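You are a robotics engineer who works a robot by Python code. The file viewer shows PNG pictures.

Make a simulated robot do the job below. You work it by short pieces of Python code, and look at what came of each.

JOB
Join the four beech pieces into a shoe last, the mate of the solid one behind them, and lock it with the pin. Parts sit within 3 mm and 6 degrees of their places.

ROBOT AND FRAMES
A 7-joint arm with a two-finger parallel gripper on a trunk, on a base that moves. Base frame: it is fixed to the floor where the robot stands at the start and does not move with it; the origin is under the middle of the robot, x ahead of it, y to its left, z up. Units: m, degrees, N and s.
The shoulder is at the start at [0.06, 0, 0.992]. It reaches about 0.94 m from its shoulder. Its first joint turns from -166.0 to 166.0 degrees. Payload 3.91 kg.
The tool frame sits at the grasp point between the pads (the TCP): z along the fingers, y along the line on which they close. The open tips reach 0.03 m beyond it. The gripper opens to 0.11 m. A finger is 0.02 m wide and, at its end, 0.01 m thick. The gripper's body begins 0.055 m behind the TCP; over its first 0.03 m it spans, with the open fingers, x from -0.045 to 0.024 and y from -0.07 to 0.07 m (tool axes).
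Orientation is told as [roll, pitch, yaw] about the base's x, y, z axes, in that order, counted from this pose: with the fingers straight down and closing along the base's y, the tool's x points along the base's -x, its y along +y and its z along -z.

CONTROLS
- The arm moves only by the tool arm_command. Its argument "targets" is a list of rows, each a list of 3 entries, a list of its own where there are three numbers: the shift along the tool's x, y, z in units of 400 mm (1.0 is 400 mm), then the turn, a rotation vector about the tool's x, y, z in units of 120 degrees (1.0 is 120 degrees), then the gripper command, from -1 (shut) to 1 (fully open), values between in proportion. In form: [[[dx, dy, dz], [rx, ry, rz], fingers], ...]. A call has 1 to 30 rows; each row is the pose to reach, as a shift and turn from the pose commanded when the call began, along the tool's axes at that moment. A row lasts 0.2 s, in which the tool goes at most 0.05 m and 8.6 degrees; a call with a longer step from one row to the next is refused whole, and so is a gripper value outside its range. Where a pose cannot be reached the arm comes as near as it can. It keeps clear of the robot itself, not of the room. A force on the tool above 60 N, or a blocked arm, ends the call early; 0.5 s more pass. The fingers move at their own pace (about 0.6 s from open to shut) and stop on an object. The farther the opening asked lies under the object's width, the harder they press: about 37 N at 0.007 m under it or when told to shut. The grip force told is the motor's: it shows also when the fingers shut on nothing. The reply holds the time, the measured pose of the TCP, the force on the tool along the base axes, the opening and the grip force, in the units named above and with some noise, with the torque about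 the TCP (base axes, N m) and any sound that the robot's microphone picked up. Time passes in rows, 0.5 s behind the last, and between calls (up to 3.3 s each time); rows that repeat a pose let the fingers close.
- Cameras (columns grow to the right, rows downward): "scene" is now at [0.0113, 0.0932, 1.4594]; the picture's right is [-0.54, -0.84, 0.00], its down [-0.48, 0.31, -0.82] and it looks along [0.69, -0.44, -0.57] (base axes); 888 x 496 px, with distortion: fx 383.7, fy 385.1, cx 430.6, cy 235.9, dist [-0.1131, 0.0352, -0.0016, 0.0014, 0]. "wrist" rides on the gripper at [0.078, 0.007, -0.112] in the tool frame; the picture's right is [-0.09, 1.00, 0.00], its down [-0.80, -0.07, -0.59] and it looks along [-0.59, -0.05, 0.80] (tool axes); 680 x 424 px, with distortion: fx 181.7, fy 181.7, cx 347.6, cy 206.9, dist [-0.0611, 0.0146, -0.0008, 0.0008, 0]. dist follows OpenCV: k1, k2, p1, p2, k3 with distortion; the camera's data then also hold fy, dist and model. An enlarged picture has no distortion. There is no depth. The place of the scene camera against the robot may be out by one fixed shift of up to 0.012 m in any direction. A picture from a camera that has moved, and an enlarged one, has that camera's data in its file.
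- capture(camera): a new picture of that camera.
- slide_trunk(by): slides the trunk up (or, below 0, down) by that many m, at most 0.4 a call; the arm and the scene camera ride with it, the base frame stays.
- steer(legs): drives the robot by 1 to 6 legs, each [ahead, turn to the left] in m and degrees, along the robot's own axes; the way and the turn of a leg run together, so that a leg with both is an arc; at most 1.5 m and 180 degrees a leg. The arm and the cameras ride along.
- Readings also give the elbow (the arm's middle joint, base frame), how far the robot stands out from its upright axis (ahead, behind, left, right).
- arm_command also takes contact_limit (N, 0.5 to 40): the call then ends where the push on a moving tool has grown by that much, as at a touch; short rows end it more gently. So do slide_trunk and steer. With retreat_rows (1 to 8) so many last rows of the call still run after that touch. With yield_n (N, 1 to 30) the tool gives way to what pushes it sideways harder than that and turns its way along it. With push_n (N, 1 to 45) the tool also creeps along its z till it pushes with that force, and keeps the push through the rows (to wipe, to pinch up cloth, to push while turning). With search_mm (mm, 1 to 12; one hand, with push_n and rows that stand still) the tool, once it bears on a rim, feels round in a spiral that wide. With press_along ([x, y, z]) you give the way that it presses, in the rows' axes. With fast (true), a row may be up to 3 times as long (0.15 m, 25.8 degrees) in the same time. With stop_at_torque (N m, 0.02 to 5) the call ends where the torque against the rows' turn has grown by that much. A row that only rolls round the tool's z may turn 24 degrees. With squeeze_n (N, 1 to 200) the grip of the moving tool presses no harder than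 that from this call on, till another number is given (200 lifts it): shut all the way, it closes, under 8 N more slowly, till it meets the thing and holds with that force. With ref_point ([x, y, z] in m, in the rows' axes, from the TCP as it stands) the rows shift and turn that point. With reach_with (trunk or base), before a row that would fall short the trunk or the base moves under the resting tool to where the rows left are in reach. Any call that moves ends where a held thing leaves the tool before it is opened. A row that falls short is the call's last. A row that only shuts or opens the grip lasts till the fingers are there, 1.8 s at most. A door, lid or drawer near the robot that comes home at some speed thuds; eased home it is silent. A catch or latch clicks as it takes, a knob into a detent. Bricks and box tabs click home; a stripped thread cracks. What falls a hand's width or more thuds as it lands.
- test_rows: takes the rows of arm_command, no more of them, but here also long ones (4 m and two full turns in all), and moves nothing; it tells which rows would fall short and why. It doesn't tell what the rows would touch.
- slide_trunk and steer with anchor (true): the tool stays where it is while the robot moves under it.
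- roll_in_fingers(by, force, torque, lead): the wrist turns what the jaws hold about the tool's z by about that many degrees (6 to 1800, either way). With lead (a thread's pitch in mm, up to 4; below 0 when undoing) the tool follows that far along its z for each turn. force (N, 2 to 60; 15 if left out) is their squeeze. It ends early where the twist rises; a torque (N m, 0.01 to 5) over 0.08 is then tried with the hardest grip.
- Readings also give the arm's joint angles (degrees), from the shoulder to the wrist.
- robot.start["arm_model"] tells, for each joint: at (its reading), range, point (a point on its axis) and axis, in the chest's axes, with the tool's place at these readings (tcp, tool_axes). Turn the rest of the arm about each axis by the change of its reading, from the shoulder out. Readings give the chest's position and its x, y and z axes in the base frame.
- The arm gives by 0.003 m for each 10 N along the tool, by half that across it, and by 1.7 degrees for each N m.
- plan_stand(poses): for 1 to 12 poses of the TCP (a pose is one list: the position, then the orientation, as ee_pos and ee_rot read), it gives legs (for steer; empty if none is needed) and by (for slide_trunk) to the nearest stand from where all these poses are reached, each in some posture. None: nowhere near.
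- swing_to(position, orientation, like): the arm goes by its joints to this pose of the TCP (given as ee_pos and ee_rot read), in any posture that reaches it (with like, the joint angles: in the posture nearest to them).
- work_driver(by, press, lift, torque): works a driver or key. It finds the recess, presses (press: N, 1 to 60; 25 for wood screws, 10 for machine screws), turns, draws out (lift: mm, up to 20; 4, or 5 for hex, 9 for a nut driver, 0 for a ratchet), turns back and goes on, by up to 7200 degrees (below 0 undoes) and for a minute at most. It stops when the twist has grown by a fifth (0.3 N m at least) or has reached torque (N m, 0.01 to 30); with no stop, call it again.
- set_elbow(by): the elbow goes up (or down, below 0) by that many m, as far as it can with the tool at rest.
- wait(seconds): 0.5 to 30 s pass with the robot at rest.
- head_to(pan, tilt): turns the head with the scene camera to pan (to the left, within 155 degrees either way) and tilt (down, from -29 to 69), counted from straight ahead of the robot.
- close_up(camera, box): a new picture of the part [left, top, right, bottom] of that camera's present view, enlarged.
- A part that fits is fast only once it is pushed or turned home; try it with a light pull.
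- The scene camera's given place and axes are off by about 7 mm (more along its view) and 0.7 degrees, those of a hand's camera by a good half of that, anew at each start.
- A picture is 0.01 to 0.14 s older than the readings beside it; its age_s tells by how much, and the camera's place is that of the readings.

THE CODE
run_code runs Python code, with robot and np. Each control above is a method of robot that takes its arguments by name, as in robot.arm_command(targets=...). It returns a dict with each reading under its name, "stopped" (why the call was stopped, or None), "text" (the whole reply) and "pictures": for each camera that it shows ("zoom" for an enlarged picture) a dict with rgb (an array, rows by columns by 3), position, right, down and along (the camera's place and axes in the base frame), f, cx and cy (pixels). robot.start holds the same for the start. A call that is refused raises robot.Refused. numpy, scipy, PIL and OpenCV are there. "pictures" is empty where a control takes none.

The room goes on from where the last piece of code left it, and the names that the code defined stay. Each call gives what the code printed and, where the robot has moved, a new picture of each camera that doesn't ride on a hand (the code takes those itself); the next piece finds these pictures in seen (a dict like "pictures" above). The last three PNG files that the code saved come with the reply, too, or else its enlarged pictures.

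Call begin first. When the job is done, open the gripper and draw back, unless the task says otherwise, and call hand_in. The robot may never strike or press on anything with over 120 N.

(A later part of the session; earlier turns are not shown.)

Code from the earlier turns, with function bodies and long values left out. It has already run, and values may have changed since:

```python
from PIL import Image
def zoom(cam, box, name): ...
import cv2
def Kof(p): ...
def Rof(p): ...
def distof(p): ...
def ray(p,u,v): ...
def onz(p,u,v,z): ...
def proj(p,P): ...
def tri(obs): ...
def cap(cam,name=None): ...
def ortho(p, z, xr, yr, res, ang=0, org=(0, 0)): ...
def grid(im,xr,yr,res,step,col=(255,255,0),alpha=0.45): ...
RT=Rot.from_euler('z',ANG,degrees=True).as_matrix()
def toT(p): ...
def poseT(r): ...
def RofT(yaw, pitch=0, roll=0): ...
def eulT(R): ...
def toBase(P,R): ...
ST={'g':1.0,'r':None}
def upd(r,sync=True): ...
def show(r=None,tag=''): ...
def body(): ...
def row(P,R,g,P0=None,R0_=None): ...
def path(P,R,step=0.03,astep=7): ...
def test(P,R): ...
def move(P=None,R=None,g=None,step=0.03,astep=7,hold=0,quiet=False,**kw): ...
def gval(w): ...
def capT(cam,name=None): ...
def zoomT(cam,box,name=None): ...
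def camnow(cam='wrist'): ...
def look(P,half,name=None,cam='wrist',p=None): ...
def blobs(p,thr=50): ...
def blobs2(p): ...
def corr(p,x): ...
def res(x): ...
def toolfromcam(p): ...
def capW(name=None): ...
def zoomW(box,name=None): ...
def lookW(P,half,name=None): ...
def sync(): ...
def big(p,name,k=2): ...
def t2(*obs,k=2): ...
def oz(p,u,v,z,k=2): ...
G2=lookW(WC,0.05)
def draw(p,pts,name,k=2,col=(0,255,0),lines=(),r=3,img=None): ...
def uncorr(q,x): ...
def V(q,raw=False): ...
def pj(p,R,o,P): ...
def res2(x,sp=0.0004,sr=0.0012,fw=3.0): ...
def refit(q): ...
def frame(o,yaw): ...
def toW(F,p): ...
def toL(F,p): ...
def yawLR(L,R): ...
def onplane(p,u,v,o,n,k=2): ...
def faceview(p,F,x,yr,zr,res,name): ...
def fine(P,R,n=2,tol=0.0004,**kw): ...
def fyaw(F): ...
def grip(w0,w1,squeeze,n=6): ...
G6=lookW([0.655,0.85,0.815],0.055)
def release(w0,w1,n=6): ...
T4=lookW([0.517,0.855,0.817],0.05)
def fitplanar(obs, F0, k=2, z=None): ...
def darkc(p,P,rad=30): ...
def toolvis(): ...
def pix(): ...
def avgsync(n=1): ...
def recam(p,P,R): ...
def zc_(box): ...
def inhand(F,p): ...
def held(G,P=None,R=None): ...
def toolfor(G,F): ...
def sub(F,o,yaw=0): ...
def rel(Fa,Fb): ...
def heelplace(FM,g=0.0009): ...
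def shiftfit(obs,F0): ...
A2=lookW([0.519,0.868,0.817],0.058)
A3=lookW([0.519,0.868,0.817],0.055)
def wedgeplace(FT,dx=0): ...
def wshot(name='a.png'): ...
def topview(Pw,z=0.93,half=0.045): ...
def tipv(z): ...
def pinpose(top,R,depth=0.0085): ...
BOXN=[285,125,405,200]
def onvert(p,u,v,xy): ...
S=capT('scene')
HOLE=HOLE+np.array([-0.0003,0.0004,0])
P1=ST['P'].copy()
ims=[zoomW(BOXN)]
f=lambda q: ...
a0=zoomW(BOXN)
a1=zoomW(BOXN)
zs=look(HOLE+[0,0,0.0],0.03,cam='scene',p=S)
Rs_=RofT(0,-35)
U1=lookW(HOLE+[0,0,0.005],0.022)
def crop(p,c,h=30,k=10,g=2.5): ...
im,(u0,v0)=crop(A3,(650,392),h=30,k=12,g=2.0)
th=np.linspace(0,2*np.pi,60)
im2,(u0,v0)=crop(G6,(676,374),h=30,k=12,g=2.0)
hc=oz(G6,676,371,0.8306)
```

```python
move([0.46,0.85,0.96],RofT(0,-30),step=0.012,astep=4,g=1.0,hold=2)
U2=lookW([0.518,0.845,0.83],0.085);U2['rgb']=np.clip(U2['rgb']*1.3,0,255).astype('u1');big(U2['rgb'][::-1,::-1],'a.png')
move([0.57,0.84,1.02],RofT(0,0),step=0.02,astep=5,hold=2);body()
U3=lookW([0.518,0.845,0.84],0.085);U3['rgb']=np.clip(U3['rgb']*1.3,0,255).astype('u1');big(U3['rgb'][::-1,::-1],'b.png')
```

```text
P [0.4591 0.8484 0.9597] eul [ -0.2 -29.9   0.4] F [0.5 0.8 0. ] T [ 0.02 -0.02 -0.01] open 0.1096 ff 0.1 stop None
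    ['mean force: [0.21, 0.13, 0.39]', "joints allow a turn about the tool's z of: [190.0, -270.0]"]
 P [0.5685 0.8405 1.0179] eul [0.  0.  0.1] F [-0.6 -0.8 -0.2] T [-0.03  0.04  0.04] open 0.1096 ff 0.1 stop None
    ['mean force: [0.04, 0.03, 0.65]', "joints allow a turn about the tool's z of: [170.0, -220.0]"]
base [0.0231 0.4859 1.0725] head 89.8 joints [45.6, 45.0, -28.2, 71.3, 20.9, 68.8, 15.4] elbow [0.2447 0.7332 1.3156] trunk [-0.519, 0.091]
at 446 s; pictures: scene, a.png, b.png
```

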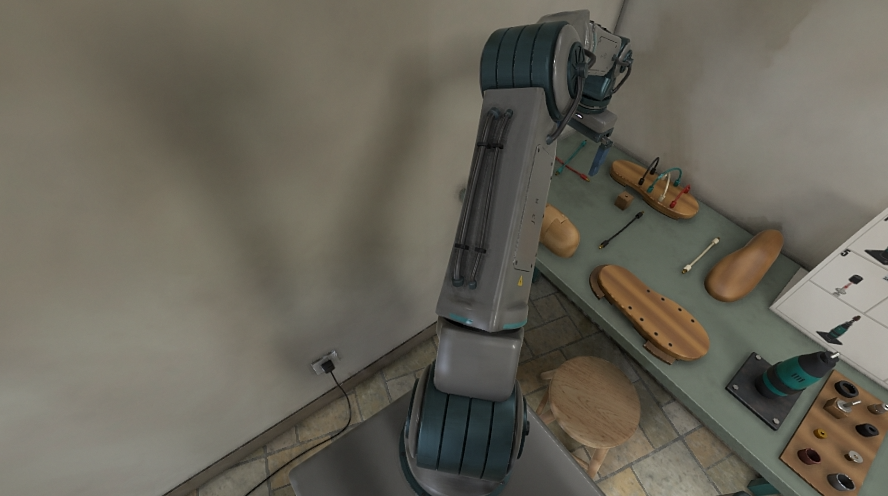

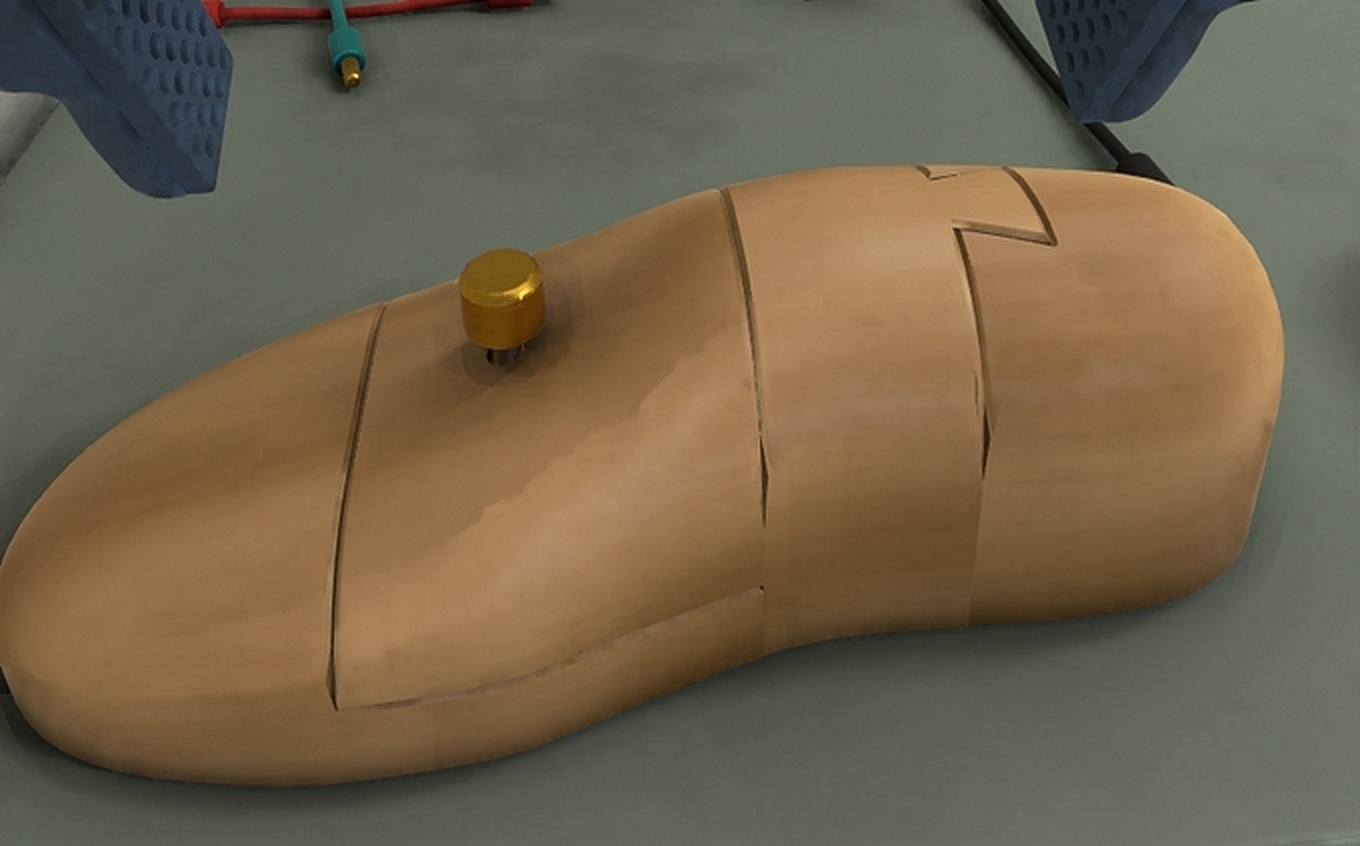

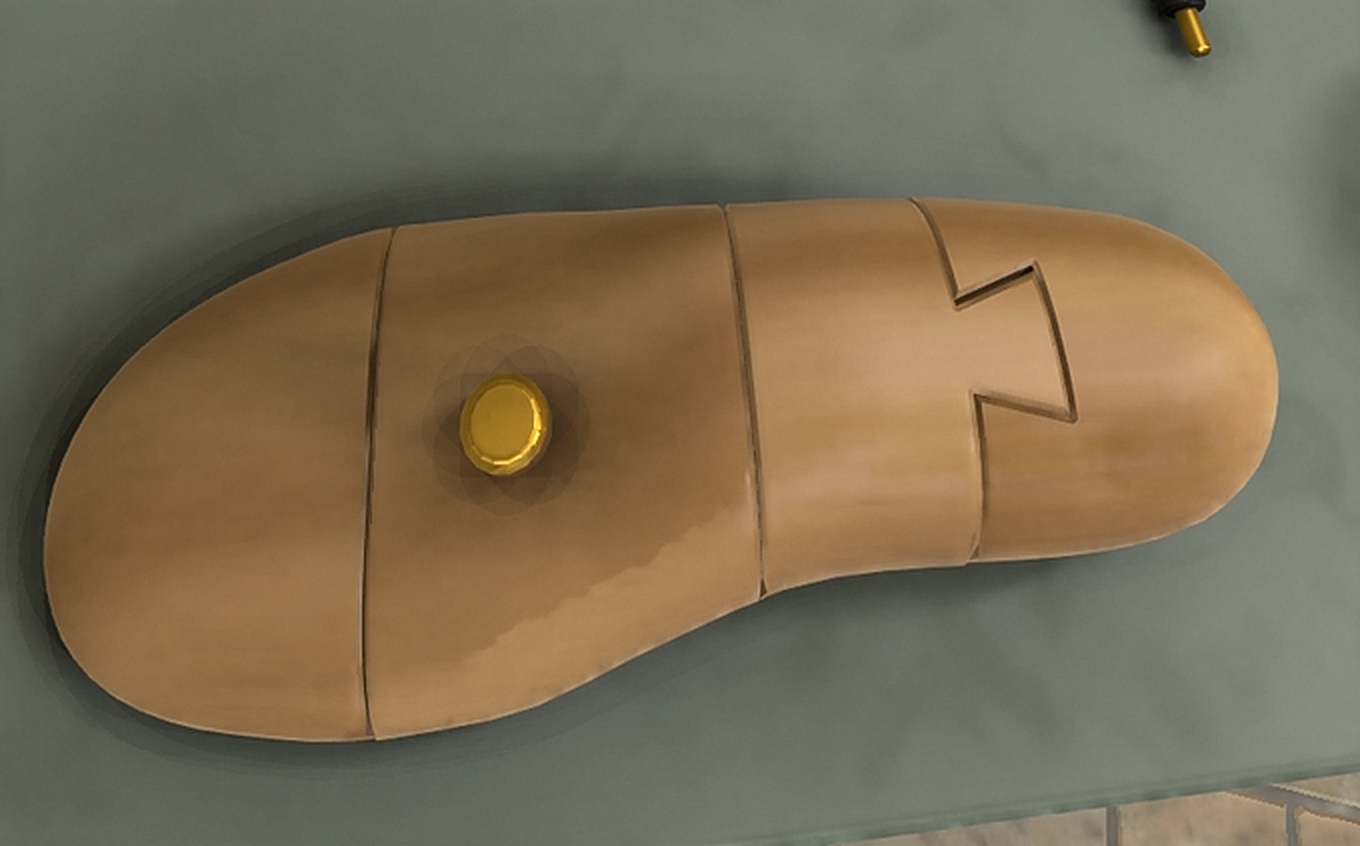

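```python
move([0.52,0.70,1.12],RofT(0),step=0.025,quiet=True)
move([0.46,0.35,1.16],RofT(-20),step=0.025,hold=2);body()
upd(robot.wait(seconds=2),sync=False)
zs=zoomT('scene',[450,110,830,380],'a.png')
```

```text
P [0.4599 0.349  1.1619] eul [ -0.3   0.1 -19.8] F [-0.2 -0.2  0.6] T [-0.04  0.03  0.01] open 0.1096 ff 0.1 stop None
    ['mean force: [-0.37, -0.46, -0.4]', "joints allow a turn about the tool's z of: [230.0, -160.0]"]
base [0.0233 0.4859 1.0725] head 89.8 joints [77.5, 19.5, -47.0, 92.1, 14.4, 74.8, -17.1] elbow [0.1782 0.5496 1.4244] trunk [-0.519, 0.091]
at 453 s; pictures: scene, a.png
```

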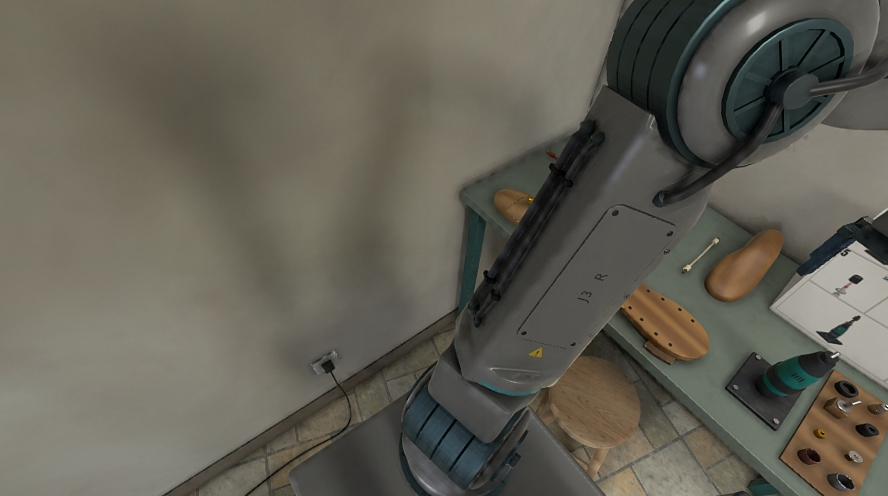

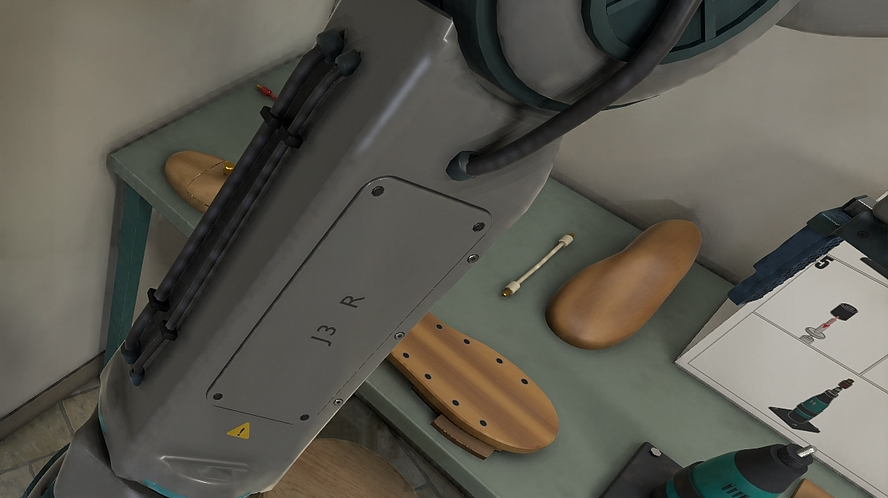

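Request:
hand_in()

```text
Handed in.
```

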